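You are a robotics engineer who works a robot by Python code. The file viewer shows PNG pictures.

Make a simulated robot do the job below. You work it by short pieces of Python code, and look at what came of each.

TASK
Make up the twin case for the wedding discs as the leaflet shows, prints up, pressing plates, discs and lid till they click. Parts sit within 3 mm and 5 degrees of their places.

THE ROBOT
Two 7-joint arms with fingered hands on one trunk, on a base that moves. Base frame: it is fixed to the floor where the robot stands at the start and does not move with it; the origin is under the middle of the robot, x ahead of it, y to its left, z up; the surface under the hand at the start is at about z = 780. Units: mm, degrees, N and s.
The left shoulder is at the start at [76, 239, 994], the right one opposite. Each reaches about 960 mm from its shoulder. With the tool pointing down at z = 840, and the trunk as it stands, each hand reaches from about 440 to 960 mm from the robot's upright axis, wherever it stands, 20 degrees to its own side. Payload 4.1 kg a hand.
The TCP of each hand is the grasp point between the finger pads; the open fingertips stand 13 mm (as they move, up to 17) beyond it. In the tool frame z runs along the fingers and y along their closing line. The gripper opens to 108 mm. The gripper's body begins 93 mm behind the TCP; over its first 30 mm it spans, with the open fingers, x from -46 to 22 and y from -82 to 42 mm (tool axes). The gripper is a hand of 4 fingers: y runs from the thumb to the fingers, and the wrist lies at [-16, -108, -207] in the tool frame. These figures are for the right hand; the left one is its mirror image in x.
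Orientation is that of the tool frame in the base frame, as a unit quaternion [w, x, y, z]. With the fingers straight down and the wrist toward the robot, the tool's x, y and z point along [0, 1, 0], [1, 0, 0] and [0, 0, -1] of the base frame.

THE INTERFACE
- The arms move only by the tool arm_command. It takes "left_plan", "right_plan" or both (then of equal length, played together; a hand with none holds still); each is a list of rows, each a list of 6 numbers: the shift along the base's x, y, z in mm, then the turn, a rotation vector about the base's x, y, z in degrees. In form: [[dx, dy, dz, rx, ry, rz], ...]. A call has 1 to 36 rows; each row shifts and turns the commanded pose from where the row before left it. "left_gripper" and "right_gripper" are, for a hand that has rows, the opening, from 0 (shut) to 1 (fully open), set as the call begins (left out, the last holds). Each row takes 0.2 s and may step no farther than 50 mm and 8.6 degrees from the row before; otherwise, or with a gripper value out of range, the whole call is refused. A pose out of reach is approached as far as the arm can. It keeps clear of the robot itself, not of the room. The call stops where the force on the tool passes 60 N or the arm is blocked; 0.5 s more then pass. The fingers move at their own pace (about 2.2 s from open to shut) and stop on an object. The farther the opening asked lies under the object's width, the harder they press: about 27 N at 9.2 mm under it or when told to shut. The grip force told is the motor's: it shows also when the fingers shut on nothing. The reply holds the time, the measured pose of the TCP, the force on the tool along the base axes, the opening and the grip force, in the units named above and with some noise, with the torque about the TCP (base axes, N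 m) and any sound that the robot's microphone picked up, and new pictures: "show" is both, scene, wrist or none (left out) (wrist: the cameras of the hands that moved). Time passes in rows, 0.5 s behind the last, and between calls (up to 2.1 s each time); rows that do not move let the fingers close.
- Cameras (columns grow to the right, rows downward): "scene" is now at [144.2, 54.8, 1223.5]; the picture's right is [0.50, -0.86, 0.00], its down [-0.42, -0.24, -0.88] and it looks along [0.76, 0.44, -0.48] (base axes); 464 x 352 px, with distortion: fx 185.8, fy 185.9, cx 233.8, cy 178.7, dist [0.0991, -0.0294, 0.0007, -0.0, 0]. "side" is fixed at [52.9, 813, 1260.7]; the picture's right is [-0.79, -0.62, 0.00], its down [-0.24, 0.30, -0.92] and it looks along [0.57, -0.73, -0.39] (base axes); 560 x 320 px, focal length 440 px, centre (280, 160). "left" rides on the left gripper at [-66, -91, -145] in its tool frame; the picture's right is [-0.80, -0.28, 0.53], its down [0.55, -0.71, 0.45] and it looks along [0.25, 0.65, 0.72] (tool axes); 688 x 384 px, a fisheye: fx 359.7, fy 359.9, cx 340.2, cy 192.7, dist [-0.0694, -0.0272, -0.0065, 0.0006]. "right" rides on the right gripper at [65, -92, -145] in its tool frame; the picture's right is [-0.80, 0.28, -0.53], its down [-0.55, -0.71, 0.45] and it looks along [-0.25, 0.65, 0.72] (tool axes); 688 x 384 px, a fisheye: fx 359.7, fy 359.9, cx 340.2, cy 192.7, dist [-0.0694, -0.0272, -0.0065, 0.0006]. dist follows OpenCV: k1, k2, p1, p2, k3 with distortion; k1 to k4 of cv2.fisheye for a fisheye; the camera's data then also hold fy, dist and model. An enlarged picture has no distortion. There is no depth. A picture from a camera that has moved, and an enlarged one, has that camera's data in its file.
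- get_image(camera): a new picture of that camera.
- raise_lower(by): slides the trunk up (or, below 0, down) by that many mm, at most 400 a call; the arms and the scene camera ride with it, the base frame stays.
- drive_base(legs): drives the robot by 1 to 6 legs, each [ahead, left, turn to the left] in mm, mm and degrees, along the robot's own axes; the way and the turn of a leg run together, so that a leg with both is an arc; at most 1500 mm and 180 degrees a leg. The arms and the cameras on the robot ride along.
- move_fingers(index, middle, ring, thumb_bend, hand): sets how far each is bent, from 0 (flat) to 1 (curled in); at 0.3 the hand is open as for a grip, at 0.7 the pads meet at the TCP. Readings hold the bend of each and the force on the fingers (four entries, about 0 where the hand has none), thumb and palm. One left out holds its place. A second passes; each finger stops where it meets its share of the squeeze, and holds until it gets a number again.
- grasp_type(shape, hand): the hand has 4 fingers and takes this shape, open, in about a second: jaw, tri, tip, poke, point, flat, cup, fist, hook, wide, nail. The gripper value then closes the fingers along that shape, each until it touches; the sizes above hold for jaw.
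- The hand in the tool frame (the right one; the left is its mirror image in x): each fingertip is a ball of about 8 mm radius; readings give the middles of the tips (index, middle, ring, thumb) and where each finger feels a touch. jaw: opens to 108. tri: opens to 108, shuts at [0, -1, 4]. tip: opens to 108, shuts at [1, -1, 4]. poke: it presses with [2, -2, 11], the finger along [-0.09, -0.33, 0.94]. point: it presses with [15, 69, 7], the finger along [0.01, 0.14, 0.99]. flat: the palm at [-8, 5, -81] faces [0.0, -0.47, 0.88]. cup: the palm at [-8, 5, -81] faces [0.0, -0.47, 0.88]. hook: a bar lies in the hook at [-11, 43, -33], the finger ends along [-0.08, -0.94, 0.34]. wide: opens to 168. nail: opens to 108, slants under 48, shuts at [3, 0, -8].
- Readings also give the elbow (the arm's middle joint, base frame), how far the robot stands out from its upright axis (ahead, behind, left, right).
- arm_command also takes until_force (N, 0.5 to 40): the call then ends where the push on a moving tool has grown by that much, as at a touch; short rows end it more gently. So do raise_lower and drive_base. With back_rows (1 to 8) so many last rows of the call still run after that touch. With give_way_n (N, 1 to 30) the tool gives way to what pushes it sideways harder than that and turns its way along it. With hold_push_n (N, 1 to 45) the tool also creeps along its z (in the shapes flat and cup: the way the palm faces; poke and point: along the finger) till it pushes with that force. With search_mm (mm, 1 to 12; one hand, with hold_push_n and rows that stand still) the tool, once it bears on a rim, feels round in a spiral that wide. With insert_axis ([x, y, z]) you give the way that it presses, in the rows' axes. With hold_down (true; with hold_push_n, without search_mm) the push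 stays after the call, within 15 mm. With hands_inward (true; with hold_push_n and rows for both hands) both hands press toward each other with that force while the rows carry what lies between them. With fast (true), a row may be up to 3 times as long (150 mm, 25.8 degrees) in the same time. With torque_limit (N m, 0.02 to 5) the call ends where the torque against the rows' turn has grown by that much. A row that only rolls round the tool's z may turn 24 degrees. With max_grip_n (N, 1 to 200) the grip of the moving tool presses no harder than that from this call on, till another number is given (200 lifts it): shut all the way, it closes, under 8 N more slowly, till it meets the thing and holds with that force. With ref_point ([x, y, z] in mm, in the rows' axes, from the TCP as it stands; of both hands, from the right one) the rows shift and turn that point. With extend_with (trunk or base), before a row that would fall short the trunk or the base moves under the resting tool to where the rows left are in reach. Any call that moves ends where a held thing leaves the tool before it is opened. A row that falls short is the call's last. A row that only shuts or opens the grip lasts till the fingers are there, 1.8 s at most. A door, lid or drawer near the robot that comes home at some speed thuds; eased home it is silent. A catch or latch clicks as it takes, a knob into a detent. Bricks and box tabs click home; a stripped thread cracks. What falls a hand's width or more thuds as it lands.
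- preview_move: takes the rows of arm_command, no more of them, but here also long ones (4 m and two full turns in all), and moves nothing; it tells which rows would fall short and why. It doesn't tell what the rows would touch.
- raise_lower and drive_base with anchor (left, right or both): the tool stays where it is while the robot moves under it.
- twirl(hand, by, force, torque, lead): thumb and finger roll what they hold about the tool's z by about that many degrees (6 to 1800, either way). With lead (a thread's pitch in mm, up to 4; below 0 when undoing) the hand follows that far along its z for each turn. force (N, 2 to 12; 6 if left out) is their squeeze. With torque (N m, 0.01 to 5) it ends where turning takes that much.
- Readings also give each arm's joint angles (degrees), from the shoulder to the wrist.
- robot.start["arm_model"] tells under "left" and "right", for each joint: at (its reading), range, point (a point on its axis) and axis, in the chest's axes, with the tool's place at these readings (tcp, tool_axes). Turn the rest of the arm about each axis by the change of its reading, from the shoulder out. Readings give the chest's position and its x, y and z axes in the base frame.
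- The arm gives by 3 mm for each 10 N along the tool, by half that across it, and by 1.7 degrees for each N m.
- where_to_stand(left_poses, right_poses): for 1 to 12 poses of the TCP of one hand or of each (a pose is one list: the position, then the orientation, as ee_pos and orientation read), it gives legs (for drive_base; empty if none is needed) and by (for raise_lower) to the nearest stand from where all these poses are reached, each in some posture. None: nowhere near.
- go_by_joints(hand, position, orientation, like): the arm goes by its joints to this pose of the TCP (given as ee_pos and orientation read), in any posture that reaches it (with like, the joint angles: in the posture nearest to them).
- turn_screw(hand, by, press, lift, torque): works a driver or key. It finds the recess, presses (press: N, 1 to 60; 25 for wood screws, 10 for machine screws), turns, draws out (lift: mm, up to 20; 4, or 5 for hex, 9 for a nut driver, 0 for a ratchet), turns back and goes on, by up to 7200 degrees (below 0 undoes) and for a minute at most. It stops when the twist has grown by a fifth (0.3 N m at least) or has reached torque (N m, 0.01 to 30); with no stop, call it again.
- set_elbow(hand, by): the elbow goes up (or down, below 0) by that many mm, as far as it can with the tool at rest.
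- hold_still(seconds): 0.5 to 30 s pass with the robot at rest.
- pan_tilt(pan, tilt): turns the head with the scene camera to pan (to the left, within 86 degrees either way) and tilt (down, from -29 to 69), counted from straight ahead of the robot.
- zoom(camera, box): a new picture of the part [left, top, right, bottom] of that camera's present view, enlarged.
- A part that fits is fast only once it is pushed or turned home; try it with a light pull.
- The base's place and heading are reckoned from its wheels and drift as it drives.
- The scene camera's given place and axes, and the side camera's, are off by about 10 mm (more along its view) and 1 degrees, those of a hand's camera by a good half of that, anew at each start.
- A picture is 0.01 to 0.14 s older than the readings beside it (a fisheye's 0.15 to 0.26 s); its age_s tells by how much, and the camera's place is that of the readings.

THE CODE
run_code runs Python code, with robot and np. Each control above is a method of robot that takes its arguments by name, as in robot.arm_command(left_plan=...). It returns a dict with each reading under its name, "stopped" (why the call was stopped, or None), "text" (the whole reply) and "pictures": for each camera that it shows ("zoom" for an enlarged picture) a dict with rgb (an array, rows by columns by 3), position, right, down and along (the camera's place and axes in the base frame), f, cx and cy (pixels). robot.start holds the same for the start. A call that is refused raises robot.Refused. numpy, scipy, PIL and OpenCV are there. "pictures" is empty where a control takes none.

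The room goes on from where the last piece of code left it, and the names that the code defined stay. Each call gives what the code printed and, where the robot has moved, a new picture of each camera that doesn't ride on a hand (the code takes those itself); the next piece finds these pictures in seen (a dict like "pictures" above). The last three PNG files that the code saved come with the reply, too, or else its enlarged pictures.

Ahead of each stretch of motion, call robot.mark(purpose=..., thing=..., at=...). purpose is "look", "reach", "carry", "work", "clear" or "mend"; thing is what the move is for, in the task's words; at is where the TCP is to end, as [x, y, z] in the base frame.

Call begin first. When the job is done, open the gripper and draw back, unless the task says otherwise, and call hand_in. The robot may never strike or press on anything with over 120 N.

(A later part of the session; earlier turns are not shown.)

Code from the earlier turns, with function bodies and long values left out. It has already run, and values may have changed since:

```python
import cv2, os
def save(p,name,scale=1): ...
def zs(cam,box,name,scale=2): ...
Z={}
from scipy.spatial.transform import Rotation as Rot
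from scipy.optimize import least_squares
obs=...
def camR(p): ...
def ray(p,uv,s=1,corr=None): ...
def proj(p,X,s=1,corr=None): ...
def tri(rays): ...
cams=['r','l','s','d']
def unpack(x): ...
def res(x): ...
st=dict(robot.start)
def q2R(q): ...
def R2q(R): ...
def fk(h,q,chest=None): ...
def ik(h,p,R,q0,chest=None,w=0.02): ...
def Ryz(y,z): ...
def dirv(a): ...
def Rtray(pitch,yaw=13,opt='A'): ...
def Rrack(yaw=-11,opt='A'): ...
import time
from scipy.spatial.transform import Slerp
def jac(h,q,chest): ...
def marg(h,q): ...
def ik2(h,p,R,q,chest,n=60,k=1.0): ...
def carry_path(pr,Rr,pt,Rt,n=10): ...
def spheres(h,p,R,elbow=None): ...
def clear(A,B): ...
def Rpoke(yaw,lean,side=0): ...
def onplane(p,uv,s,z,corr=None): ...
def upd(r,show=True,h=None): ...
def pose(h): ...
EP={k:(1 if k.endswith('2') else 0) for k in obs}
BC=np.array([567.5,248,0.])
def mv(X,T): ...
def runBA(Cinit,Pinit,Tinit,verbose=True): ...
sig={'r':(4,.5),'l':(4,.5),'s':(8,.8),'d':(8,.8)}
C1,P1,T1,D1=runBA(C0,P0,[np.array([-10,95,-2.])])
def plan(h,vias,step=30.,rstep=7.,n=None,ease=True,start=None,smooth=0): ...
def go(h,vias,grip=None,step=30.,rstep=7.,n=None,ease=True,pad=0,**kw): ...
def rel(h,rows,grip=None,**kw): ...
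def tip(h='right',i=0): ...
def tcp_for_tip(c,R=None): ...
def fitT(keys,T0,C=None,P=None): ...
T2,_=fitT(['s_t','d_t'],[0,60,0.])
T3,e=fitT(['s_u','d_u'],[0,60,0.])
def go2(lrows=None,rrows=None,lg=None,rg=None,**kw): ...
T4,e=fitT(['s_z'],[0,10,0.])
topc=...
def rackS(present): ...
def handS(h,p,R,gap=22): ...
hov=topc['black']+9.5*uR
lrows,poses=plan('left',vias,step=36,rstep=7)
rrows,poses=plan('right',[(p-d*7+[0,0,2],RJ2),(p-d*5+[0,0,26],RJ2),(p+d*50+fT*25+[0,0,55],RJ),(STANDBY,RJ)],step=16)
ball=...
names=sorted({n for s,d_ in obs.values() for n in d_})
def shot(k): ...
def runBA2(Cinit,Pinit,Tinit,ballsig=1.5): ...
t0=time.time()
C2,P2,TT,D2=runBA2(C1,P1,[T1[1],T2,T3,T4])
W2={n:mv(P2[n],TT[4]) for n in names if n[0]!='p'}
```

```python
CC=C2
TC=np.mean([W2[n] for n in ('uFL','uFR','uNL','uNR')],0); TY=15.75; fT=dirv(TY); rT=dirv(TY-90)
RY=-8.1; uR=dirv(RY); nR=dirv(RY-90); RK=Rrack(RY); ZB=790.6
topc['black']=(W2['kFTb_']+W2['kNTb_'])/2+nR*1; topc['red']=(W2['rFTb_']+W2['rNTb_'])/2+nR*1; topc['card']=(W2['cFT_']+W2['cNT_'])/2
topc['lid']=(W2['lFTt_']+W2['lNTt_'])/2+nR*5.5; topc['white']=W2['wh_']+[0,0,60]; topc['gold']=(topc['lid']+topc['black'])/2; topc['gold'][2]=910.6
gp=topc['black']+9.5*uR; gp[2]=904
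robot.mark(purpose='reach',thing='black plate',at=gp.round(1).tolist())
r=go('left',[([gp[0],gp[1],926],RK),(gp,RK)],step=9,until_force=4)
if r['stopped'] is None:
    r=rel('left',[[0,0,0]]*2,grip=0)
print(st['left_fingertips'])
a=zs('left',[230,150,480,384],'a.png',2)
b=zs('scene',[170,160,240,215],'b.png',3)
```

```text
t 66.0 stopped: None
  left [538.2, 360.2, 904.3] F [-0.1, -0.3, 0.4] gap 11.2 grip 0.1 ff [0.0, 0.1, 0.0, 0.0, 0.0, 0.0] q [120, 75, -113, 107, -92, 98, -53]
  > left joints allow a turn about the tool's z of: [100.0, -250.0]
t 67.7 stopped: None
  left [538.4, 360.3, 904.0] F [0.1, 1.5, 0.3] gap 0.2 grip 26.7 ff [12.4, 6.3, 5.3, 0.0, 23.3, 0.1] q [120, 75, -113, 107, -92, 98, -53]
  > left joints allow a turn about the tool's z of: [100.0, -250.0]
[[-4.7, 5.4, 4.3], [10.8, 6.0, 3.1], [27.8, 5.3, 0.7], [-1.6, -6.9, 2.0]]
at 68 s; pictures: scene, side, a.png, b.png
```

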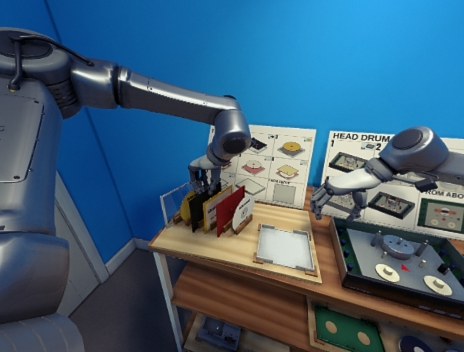

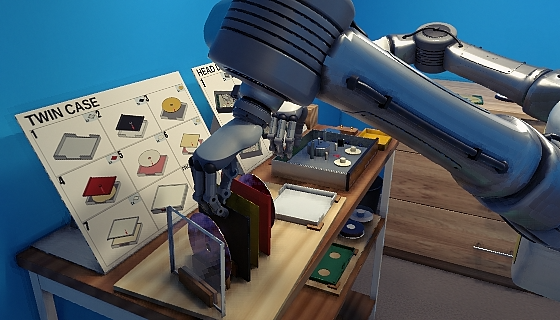

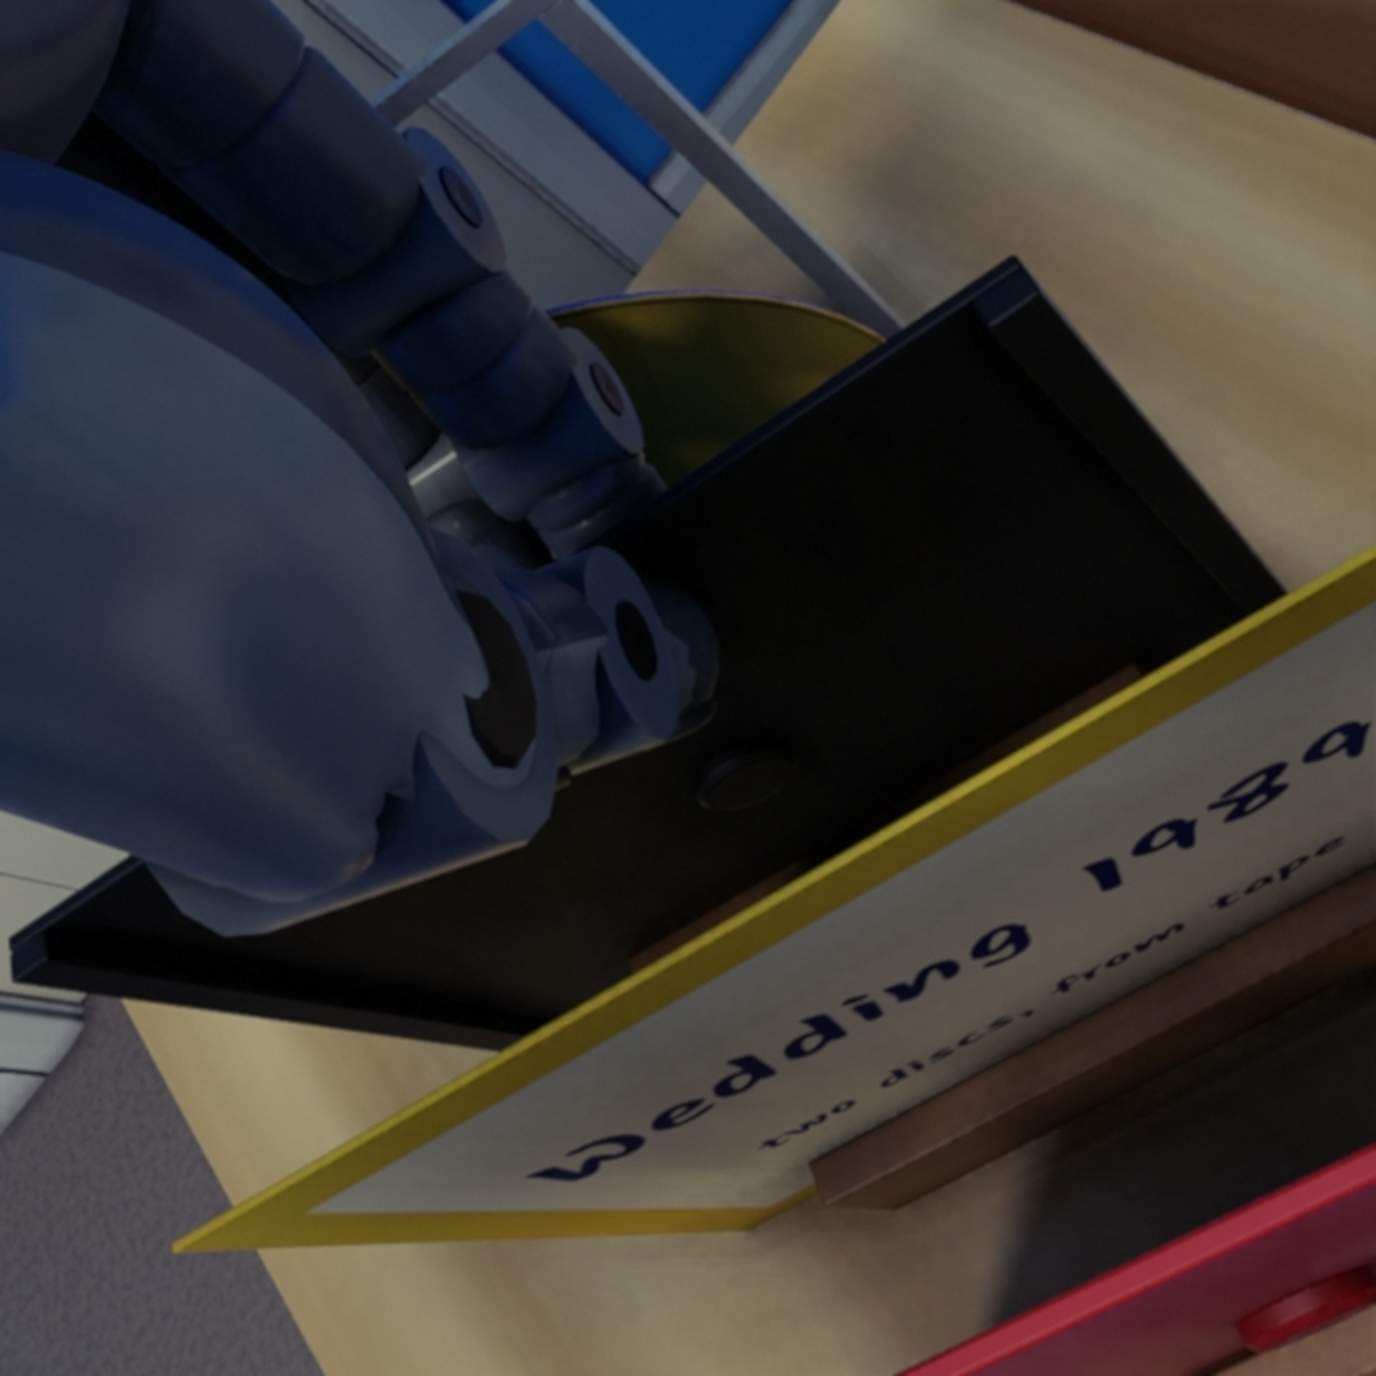

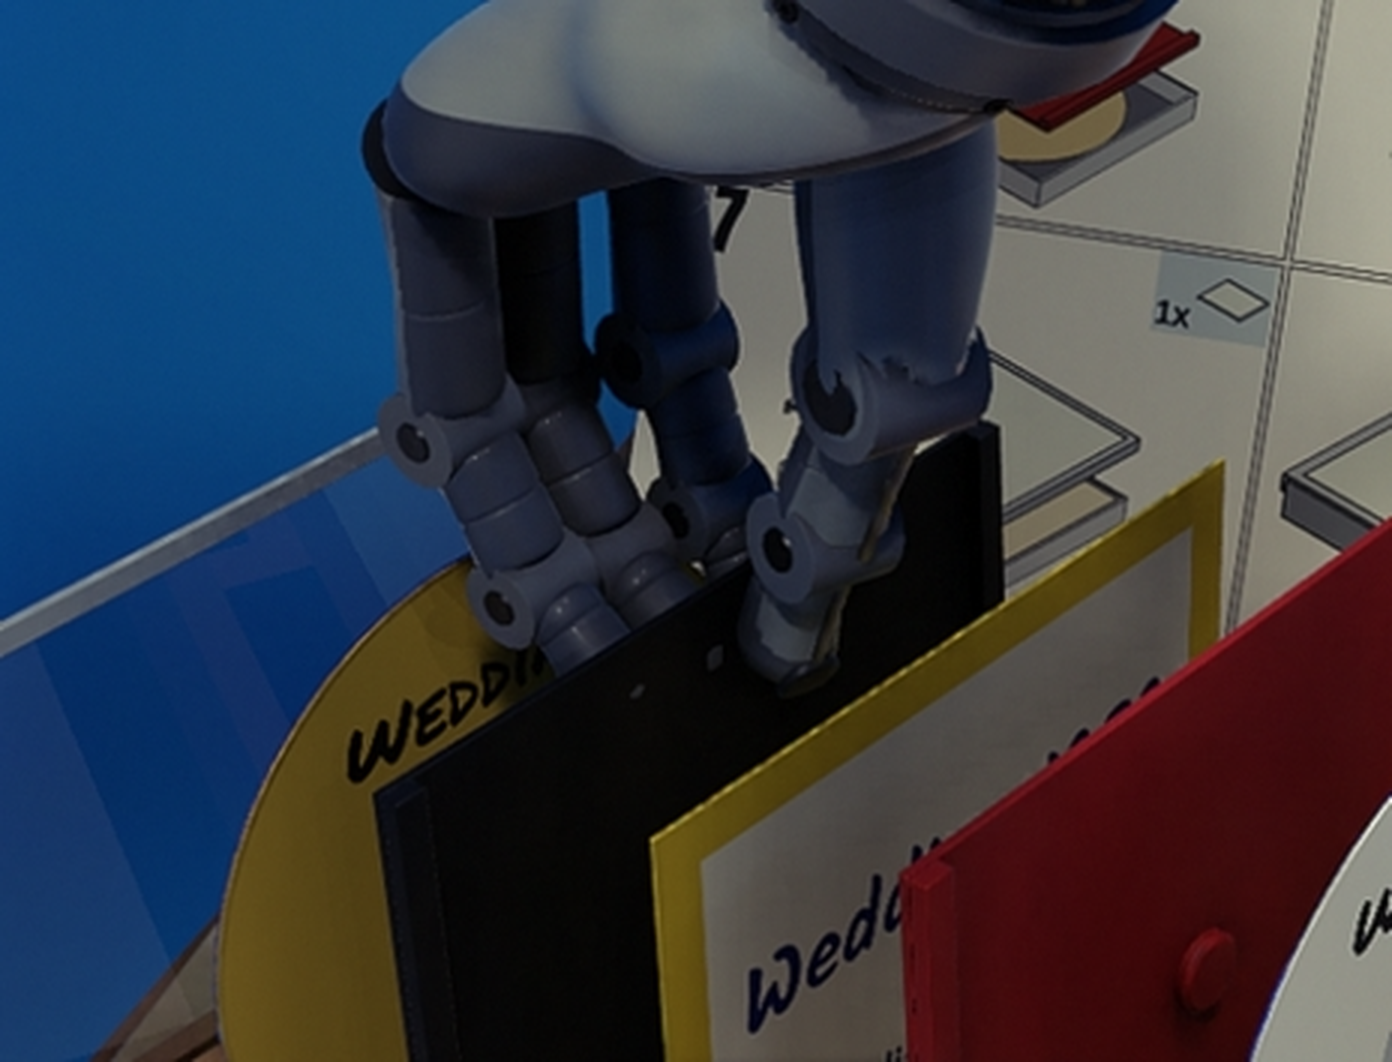

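```python
p,_=pose('left')
robot.mark(purpose='carry',thing='black plate',at=(TC-52*fT+9.5*(-rT)+[0,0,20]).round(1).tolist())
r=rel('left',[[0,0,5],[0,0,10],[0,0,14],[0,0,22],[0,0,30],[0,0,30],[0,0,20]],max_grip_n=18)
print(st['left_fingertips'])
Z['l_k']=zs('left',[230,150,500,384],'a.png',2)
Z['s_k']=zs('scene',[160,105,250,205],'b.png',3)
Z['d_k']=zs('side',[150,70,300,230],'c.png',3)
```

```text
t 69.8 stopped: None
  left [538.8, 360.3, 1034.3] F [-0.1, -0.1, -1.1] gap 0.2 grip 17.6 ff [9.9, 3.6, 2.3, 0.0, 16.0, 0.1] q [133, 75, -114, 97, -86, 107, -66]
  > left joints allow a turn about the tool's z of: [100.0, -80.0]
[[-8.7, 5.6, 4.2], [9.4, 4.3, 4.3], [27.3, 3.7, -0.1], [-1.0, -6.7, 3.2]]
at 70 s; pictures: scene, side, a.png, b.png, c.png
```

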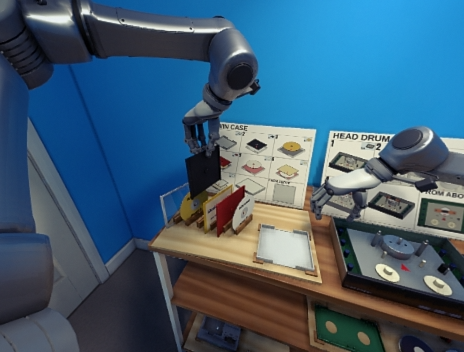

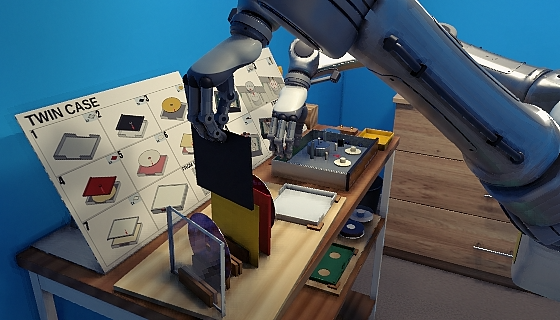

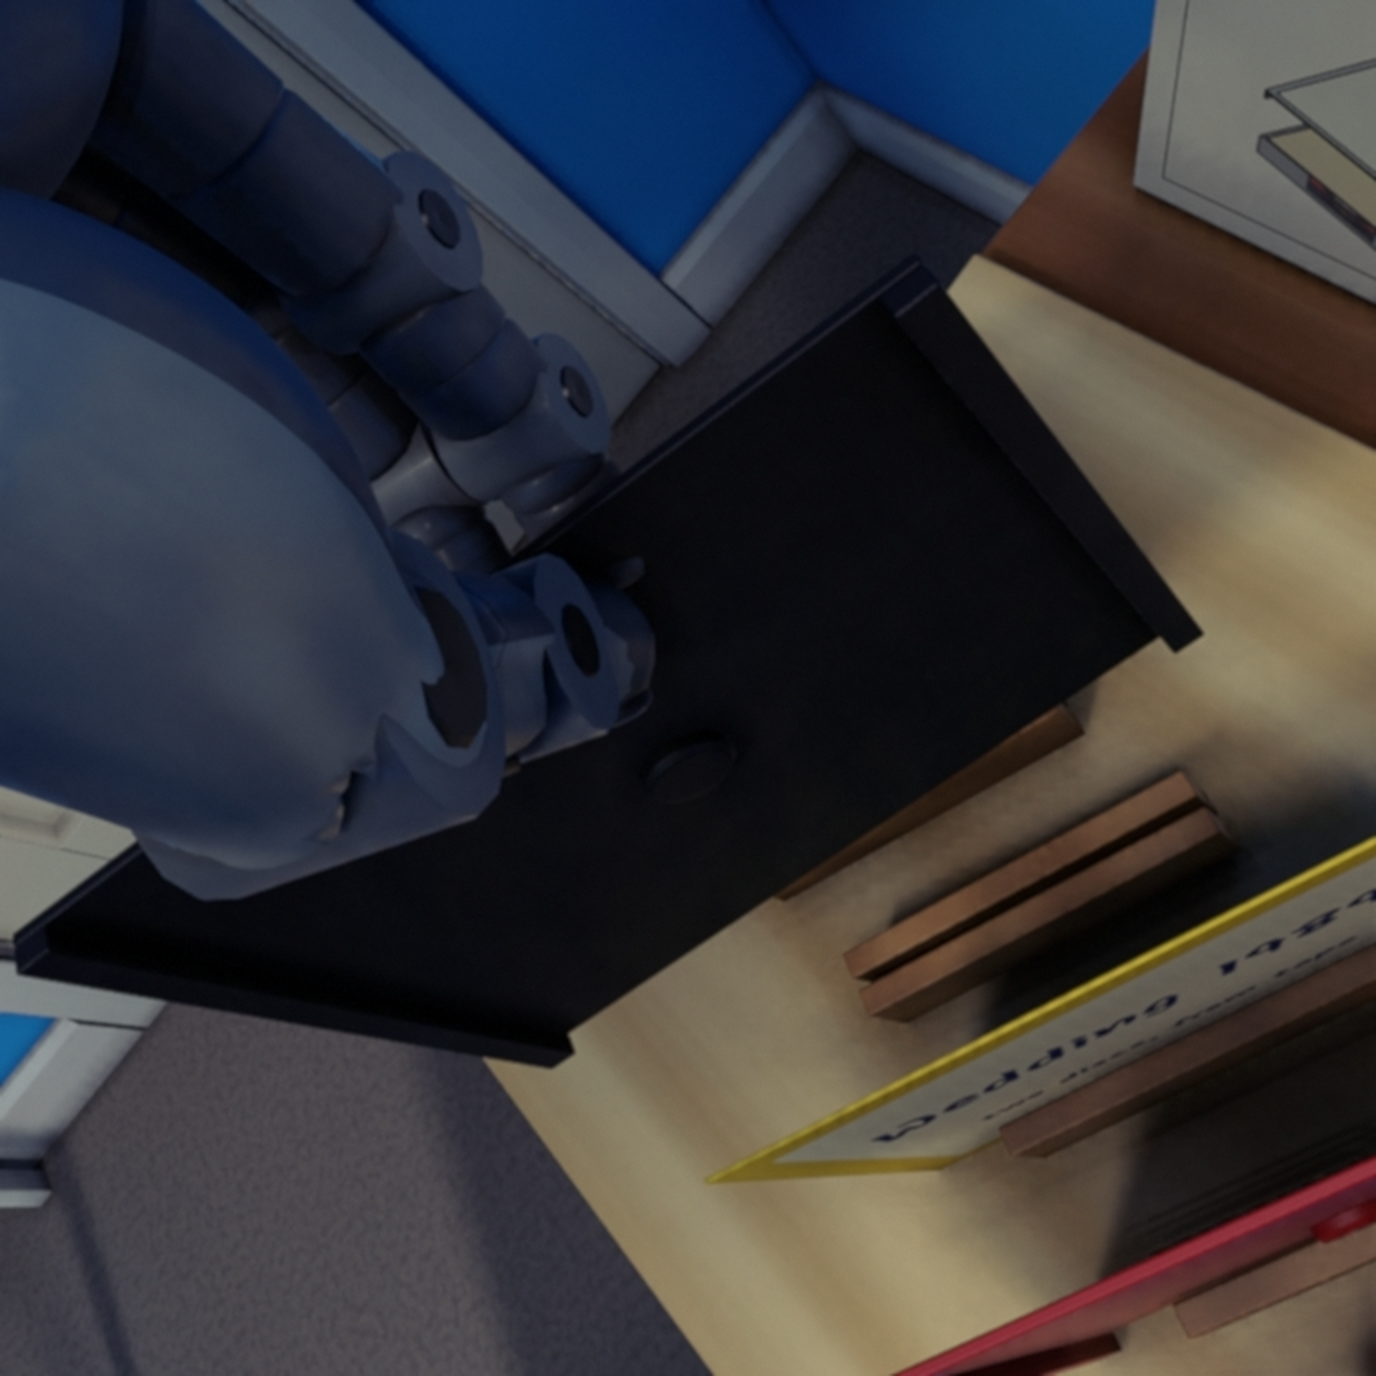

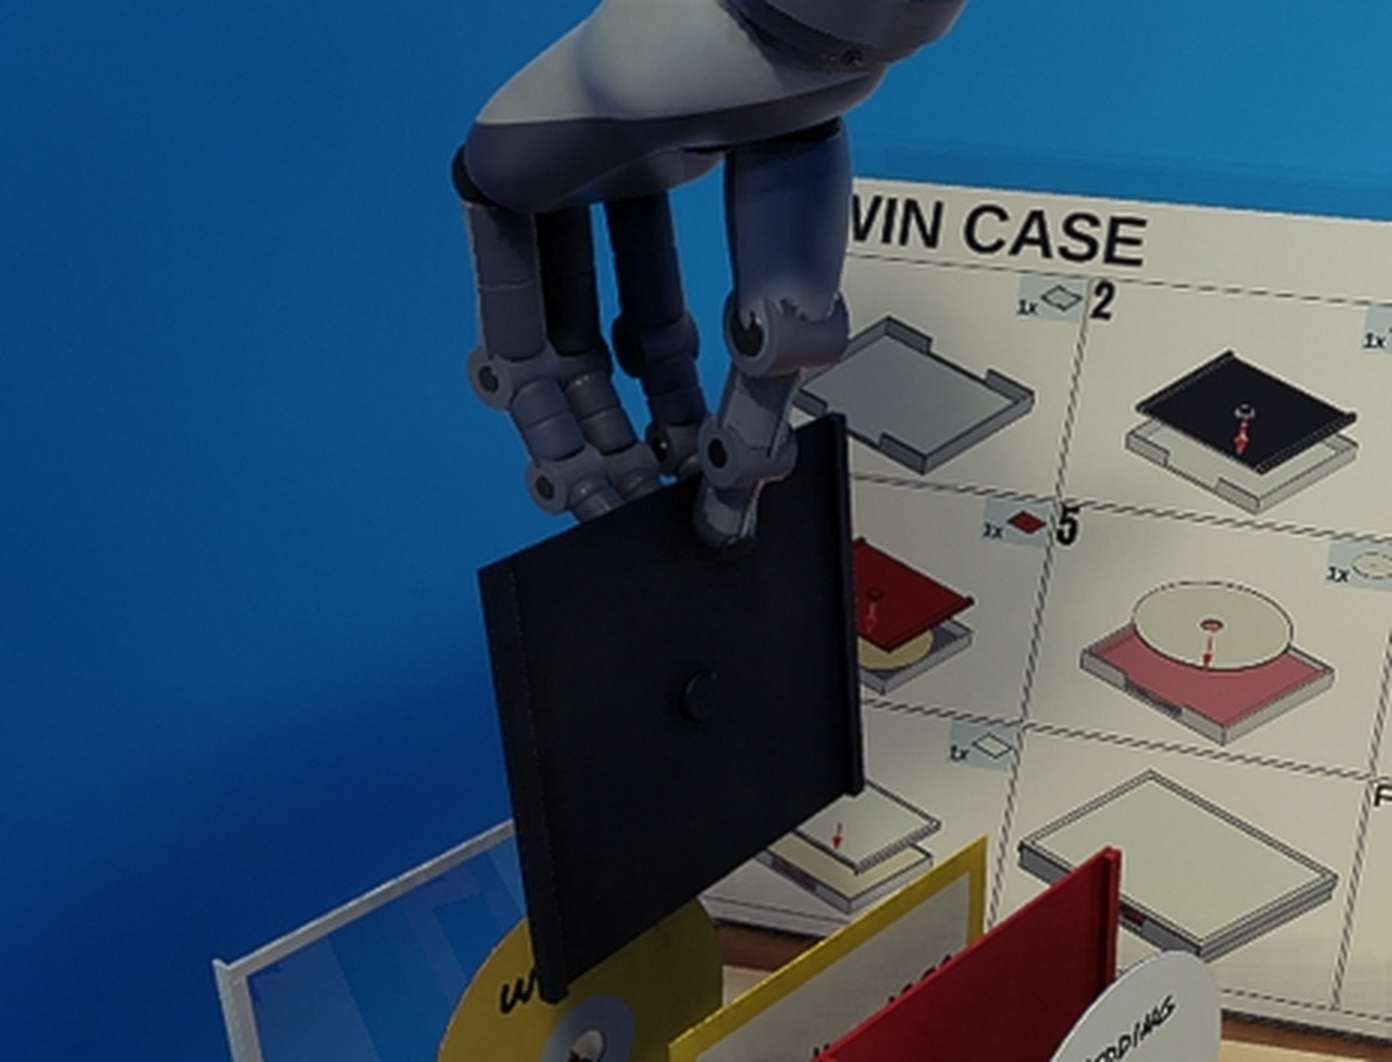

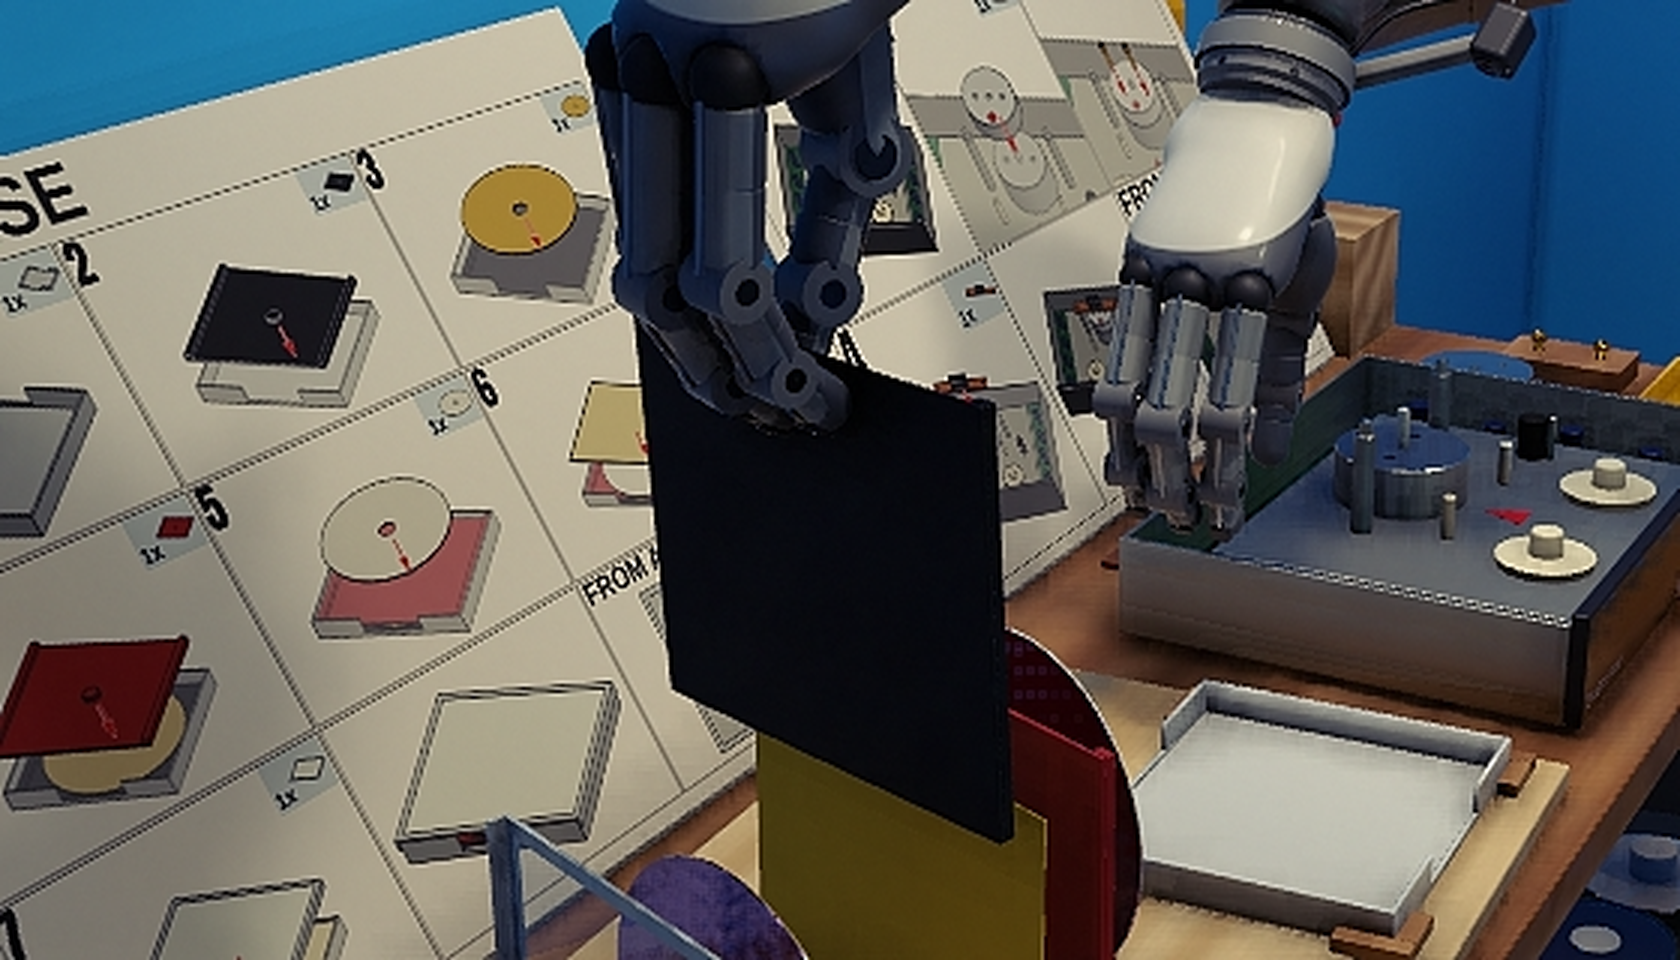

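```python
def fitpose(ob,R0,t0,dims=None,verbose=True):
    """ob: list of (key,scale,[(Xpart,uv),...]); returns R,t"""
    def f(x):
        R=Rot.from_rotvec(np.radians(x[3:6])).as_matrix()@R0; t=t0+x[:3]; r=[]
        for k,s,pts in ob:
            X=np.array([a for a,b in pts],float)@R.T+t; cc=CS.get(k,CC[k[0]])
            r.append(((proj(Z[k],X,s,cc)-np.array([b for a,b in pts]))*(1 if k[0] in 'lr' else 0.35)).ravel())
        return np.concatenate(r)
    s=least_squares(f,np.zeros(6),loss='soft_l1',f_scale=2)
    if verbose: print('res',np.round(s.fun,0).astype(int).tolist())
    return Rot.from_rotvec(np.radians(s.x[3:6])).as_matrix()@R0,t0+s.x[:3]
CS={}
HW,PD,RH=68.3,120.8,5.2
p,R=pose('left')
lk=[((-HW,0,0),(916,256)),((-HW,-RH,0),(937,283)),((-HW+5,-RH,0),(899,317)),((-HW,-RH,PD),(1203,632)),((-HW+5,-RH,PD),(1176,653)),((HW,0,0),(13,936)),((HW,-RH,0),(17,972)),((HW,-RH,PD),(551,1067)),((HW-5,-RH,PD),(574,1053)),((0,-RH,PD/2),(692,771))]
sk=[((HW,0,0),(477,569)),((HW,0,PD),(541,995)),((HW,-RH,PD),(555,1004)),((-HW,-RH,0),(846,419)),((-HW,0,0),(835,412)),((-HW,-RH,PD),(863,790)),((0,-RH,PD/2),(702,697))]
dk=[((-HW,0,PD),(672,686)),((HW,0,PD),(1002,843)),((HW,-RH,PD),(1015,836)),((HW,0,0),(982,406))]
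for ob in ([('l_k',2,lk)],[('s_k',3,sk),('d_k',3,dk)],[('l_k',2,lk),('s_k',3,sk),('d_k',3,dk)]):
    Rp,tp=fitpose(ob,R,p+R@[9.5,1,-8]); print(R.T@(tp-p),np.degrees(Rot.from_matrix(R.T@Rp).as_rotvec()))
for nm,a,b in [('PIP',(487,377),(745,293)),('DIP',(545,488),(795,383)),('thumbIP',(716,452),(832,293)),('thumbMP',(745,330),(880,160))]:
    print(nm,R.T@(tri([ray(Z['s_k'],a,3,CC['s']),ray(Z['d_k'],b,3,CC['d'])])-p))
```

```text
res [-3, -1, 1, 3, 0, -2, 0, 2, 0, -2, 0, -3, 0, 2, 0, 0, -1, -1, 1, 9]
[ 8.3 -0.4 -8.6] [ 1.5  0.1 -4.7]
res [0, -1, -1, 1, 0, 0, 0, -2, -1, 0, 1, 0, 1, 0, 0, 1, -1, 0, 0, 0, 0, 0]
[ 8.5 -1.2 -8.6] [ 1.4  0.4 -4.8]
res [-3, -1, 1, 3, 0, -2, -1, 2, 0, -2, 0, -2, 0, 2, 0, 0, -1, 0, 2, 9, 0, 0, 0, 1, 0, 0, 0, -2, -1, -1, 1, 0, 1, 0, -1, 0, -2, 0, -1, 0, -1, 1]
[ 8.3 -0.4 -8.5] [ 1.5  0.1 -4.7]
PIP [ 36.5  32.9 -36.4]
DIP [34.2 18.1 -9.8]
thumbIP [  5.4 -14.8 -19.1]
thumbMP [  7.8 -29.6 -53.1]
at 70 s; pictures: none, as the robot has not moved
```

```python
def inhand(Rp,tp): p,R=pose('left'); return R.T@Rp,R.T@(tp-p)
def toolfor(Rp,tp,H): R=Rp@H[0].T; return tp-R@H[1],R
def partS(p,R,H,hw=HW,pd=PD,disc=False):
    if disc: X=np.array([[60*np.cos(a),0,60+60*np.sin(a)] for a in np.linspace(0,6.28,24)])
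    else: X=np.array([[x,-2,z] for x in np.linspace(-hw,hw,9) for z in np.linspace(0,pd,8)])
    return np.c_[(X@H[0].T+H[1])@R.T+p,np.full(len(X),3.)]
def partpose(tilt,depth,zfar,lat=0,pd=PD):
    Rp=Rtray(tilt,TY); far=TC+depth*fT+lat*rT; far[2]=zfar
    return Rp,far-Rp@[0,0,pd]
def carry(H,present,tilt=20,depth=58,zfar=822,pd=PD,hw=HW,disc=False,lift=0):
    p0,R0=pose('left'); pe,Re=toolfor(*partpose(tilt,depth,zfar,pd=pd),H)
    sl=Slerp([0,1],Rot.from_matrix([R0,Re])); S=lambda s: sl(s).as_matrix()
    vias=[]; 
    if lift: vias=[(p0+[0,0,lift*0.25],R0),(p0+[0,0,lift*0.85],R0)]
    pa=p0+[0,0,lift]
    vias+=[([pa[0]-6,pa[1]-0.12*(pa[1]-pe[1]),1052],S(.14)),([0.5*(pa[0]+pe[0])-12,0.42*pa[1]+0.58*pe[1],1035],S(.55)),(pe+[-4,12,70],S(.9)),(pe,Re)]
    rows,poses=plan('left',vias,step=36,rstep=7.6)
    RS=rackS(present) if present else np.array([[0,0,0,1.]]); pr,Rr=pose('right'); rs=handS('right',pr,Rr,64)
    print(len(rows),'rack',[round(clear(np.vstack([partS(p,R,H,hw,pd,disc),handS('left',p,R,0)]),RS)) for p,R in poses])
    print('right',round(min(clear(np.vstack([partS(p,R,H,hw,pd,disc),handS('left',p,R,0)]),rs) for p,R in poses)),'lowest',[round(partS(p,R,H,hw,pd,disc)[:,2].min()) for p,R in poses][-8:],'end',pe)
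    print(robot.preview_move(left_plan=rows)['text'][:300]); return rows,pe
H=inhand(Rp,tp)
present=['lid','gold','card','red','white']
rows,pe=carry(H,present)
```

```text
18 rack [25, 18, 13, 14, 19, 13, 23, 32, 40, 47, 51, 51, 44, 38, 36, 41, 43, 43, 42]
right 13 lowest [928, 921, 910, 896, 882, 862, 838, 824] end [500.6 102.9 860.5]
every row is in reach
left fingertips at the last pose, as now bent (base frame): [[500.0, 112.0, 855.0], [505.0, 94.0, 854.0], [506.0, 76.0, 855.0], [506.0, 104.0, 866.0]]
at 70 s; pictures: scene, side
```

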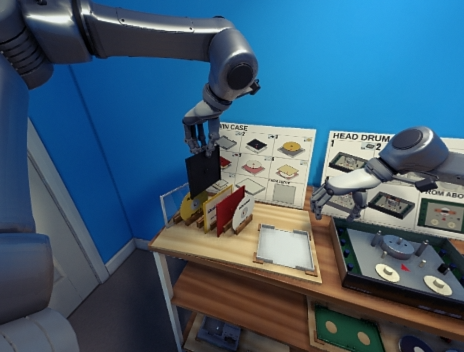

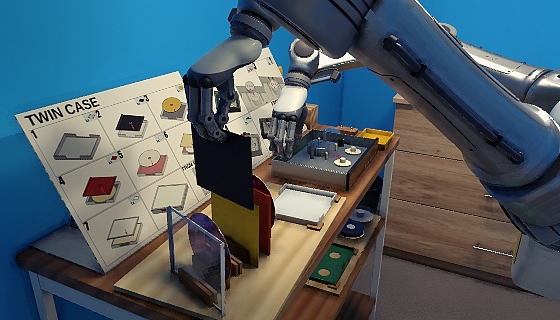

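```python
def carry(H,present,tilt=20,depth=58,zfar=822,pd=PD,hw=HW,disc=False,lift=0,ztop=1064):
    p0,R0=pose('left'); pe,Re=toolfor(*partpose(tilt,depth,zfar,pd=pd),H)
    sl=Slerp([0,1],Rot.from_matrix([R0,Re])); S=lambda s: sl(s).as_matrix()
    vias=[]; 
    if lift: vias=[(p0+[0,0,lift*0.25],R0),(p0+[0,0,lift*0.85],R0)]
    pa=p0+[0,0,lift]
    vias+=[([pa[0]-6,pa[1]-0.12*(pa[1]-pe[1]),ztop],S(.13)),([0.5*(pa[0]+pe[0])-12,0.42*pa[1]+0.58*pe[1],ztop-18],S(.55)),(pe+[-4,12,70],S(.9)),(pe,Re)]
    rows,poses=plan('left',vias,step=36,rstep=7.6)
    RS=rackS(present) if present else np.array([[0,0,0,1.]]); pr,Rr=pose('right'); rs=handS('right',pr,Rr,10)
    print(len(rows),'rack',[round(clear(np.vstack([partS(p,R,H,hw,pd,disc),handS('left',p,R,0)]),RS)) for p,R in poses])
    print('right',round(min(clear(np.vstack([partS(p,R,H,hw,pd,disc),handS('left',p,R,0)]),rs) for p,R in poses)),'lowest',[round(partS(p,R,H,hw,pd,disc)[:,2].min()) for p,R in poses][-8:],'end',pe)
    t=robot.preview_move(left_plan=rows)['text'].split('\n')[0]; print(t); return rows,pe,t.startswith('every')
rows,pe,ok=carry(H,present,zfar=830)
if ok:
    robot.mark(purpose='carry',thing='black plate',at=(pe-[0,0,40]).round(1).tolist())
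    r=go2(rows,[[0,0,0]],rg=0.05)
    print(st['left_fingertips'])
    Z['l_k2']=zs('left',[230,110,560,384],'a.png',2)
    Z['r_k2']=zs('right',[125,10,400,285],'b.png',2)
```

```text
18 rack [25, 20, 24, 25, 29, 25, 34, 44, 51, 57, 62, 60, 53, 44, 39, 41, 43, 43, 42]
right 28 lowest [939, 931, 919, 905, 890, 870, 846, 832] end [500.6 102.9 868.5]
every row is in reach
t 74.7 stopped: None
  left [500.1, 103.4, 869.3] F [-0.2, 1.0, 0.6] gap 0.2 grip 17.5 ff [9.4, 3.7, 1.4, 0.1, 14.5, 0.1] q [134, 37, -118, 124, -92, 59, 120]
  right [649.4, 5.6, 873.1] F [0.0, -0.1, 0.0] gap 4.8 grip 0.0 ff [0.0, 0.0, 0.0, 0.0, 0.1, 0.1] q [98, 40, -96, 66, -32, 65, 104]
  > left joints allow a turn about the tool's z of: [70.0, -60.0]
  > right joints allow a turn about the tool's z of: [70.0, -60.0]
[[-7.4, 5.9, 4.4], [9.4, 4.3, 4.3], [27.7, 3.6, 0.3], [-0.7, -6.7, 2.5]]
at 75 s; pictures: scene, side, a.png, b.png
```

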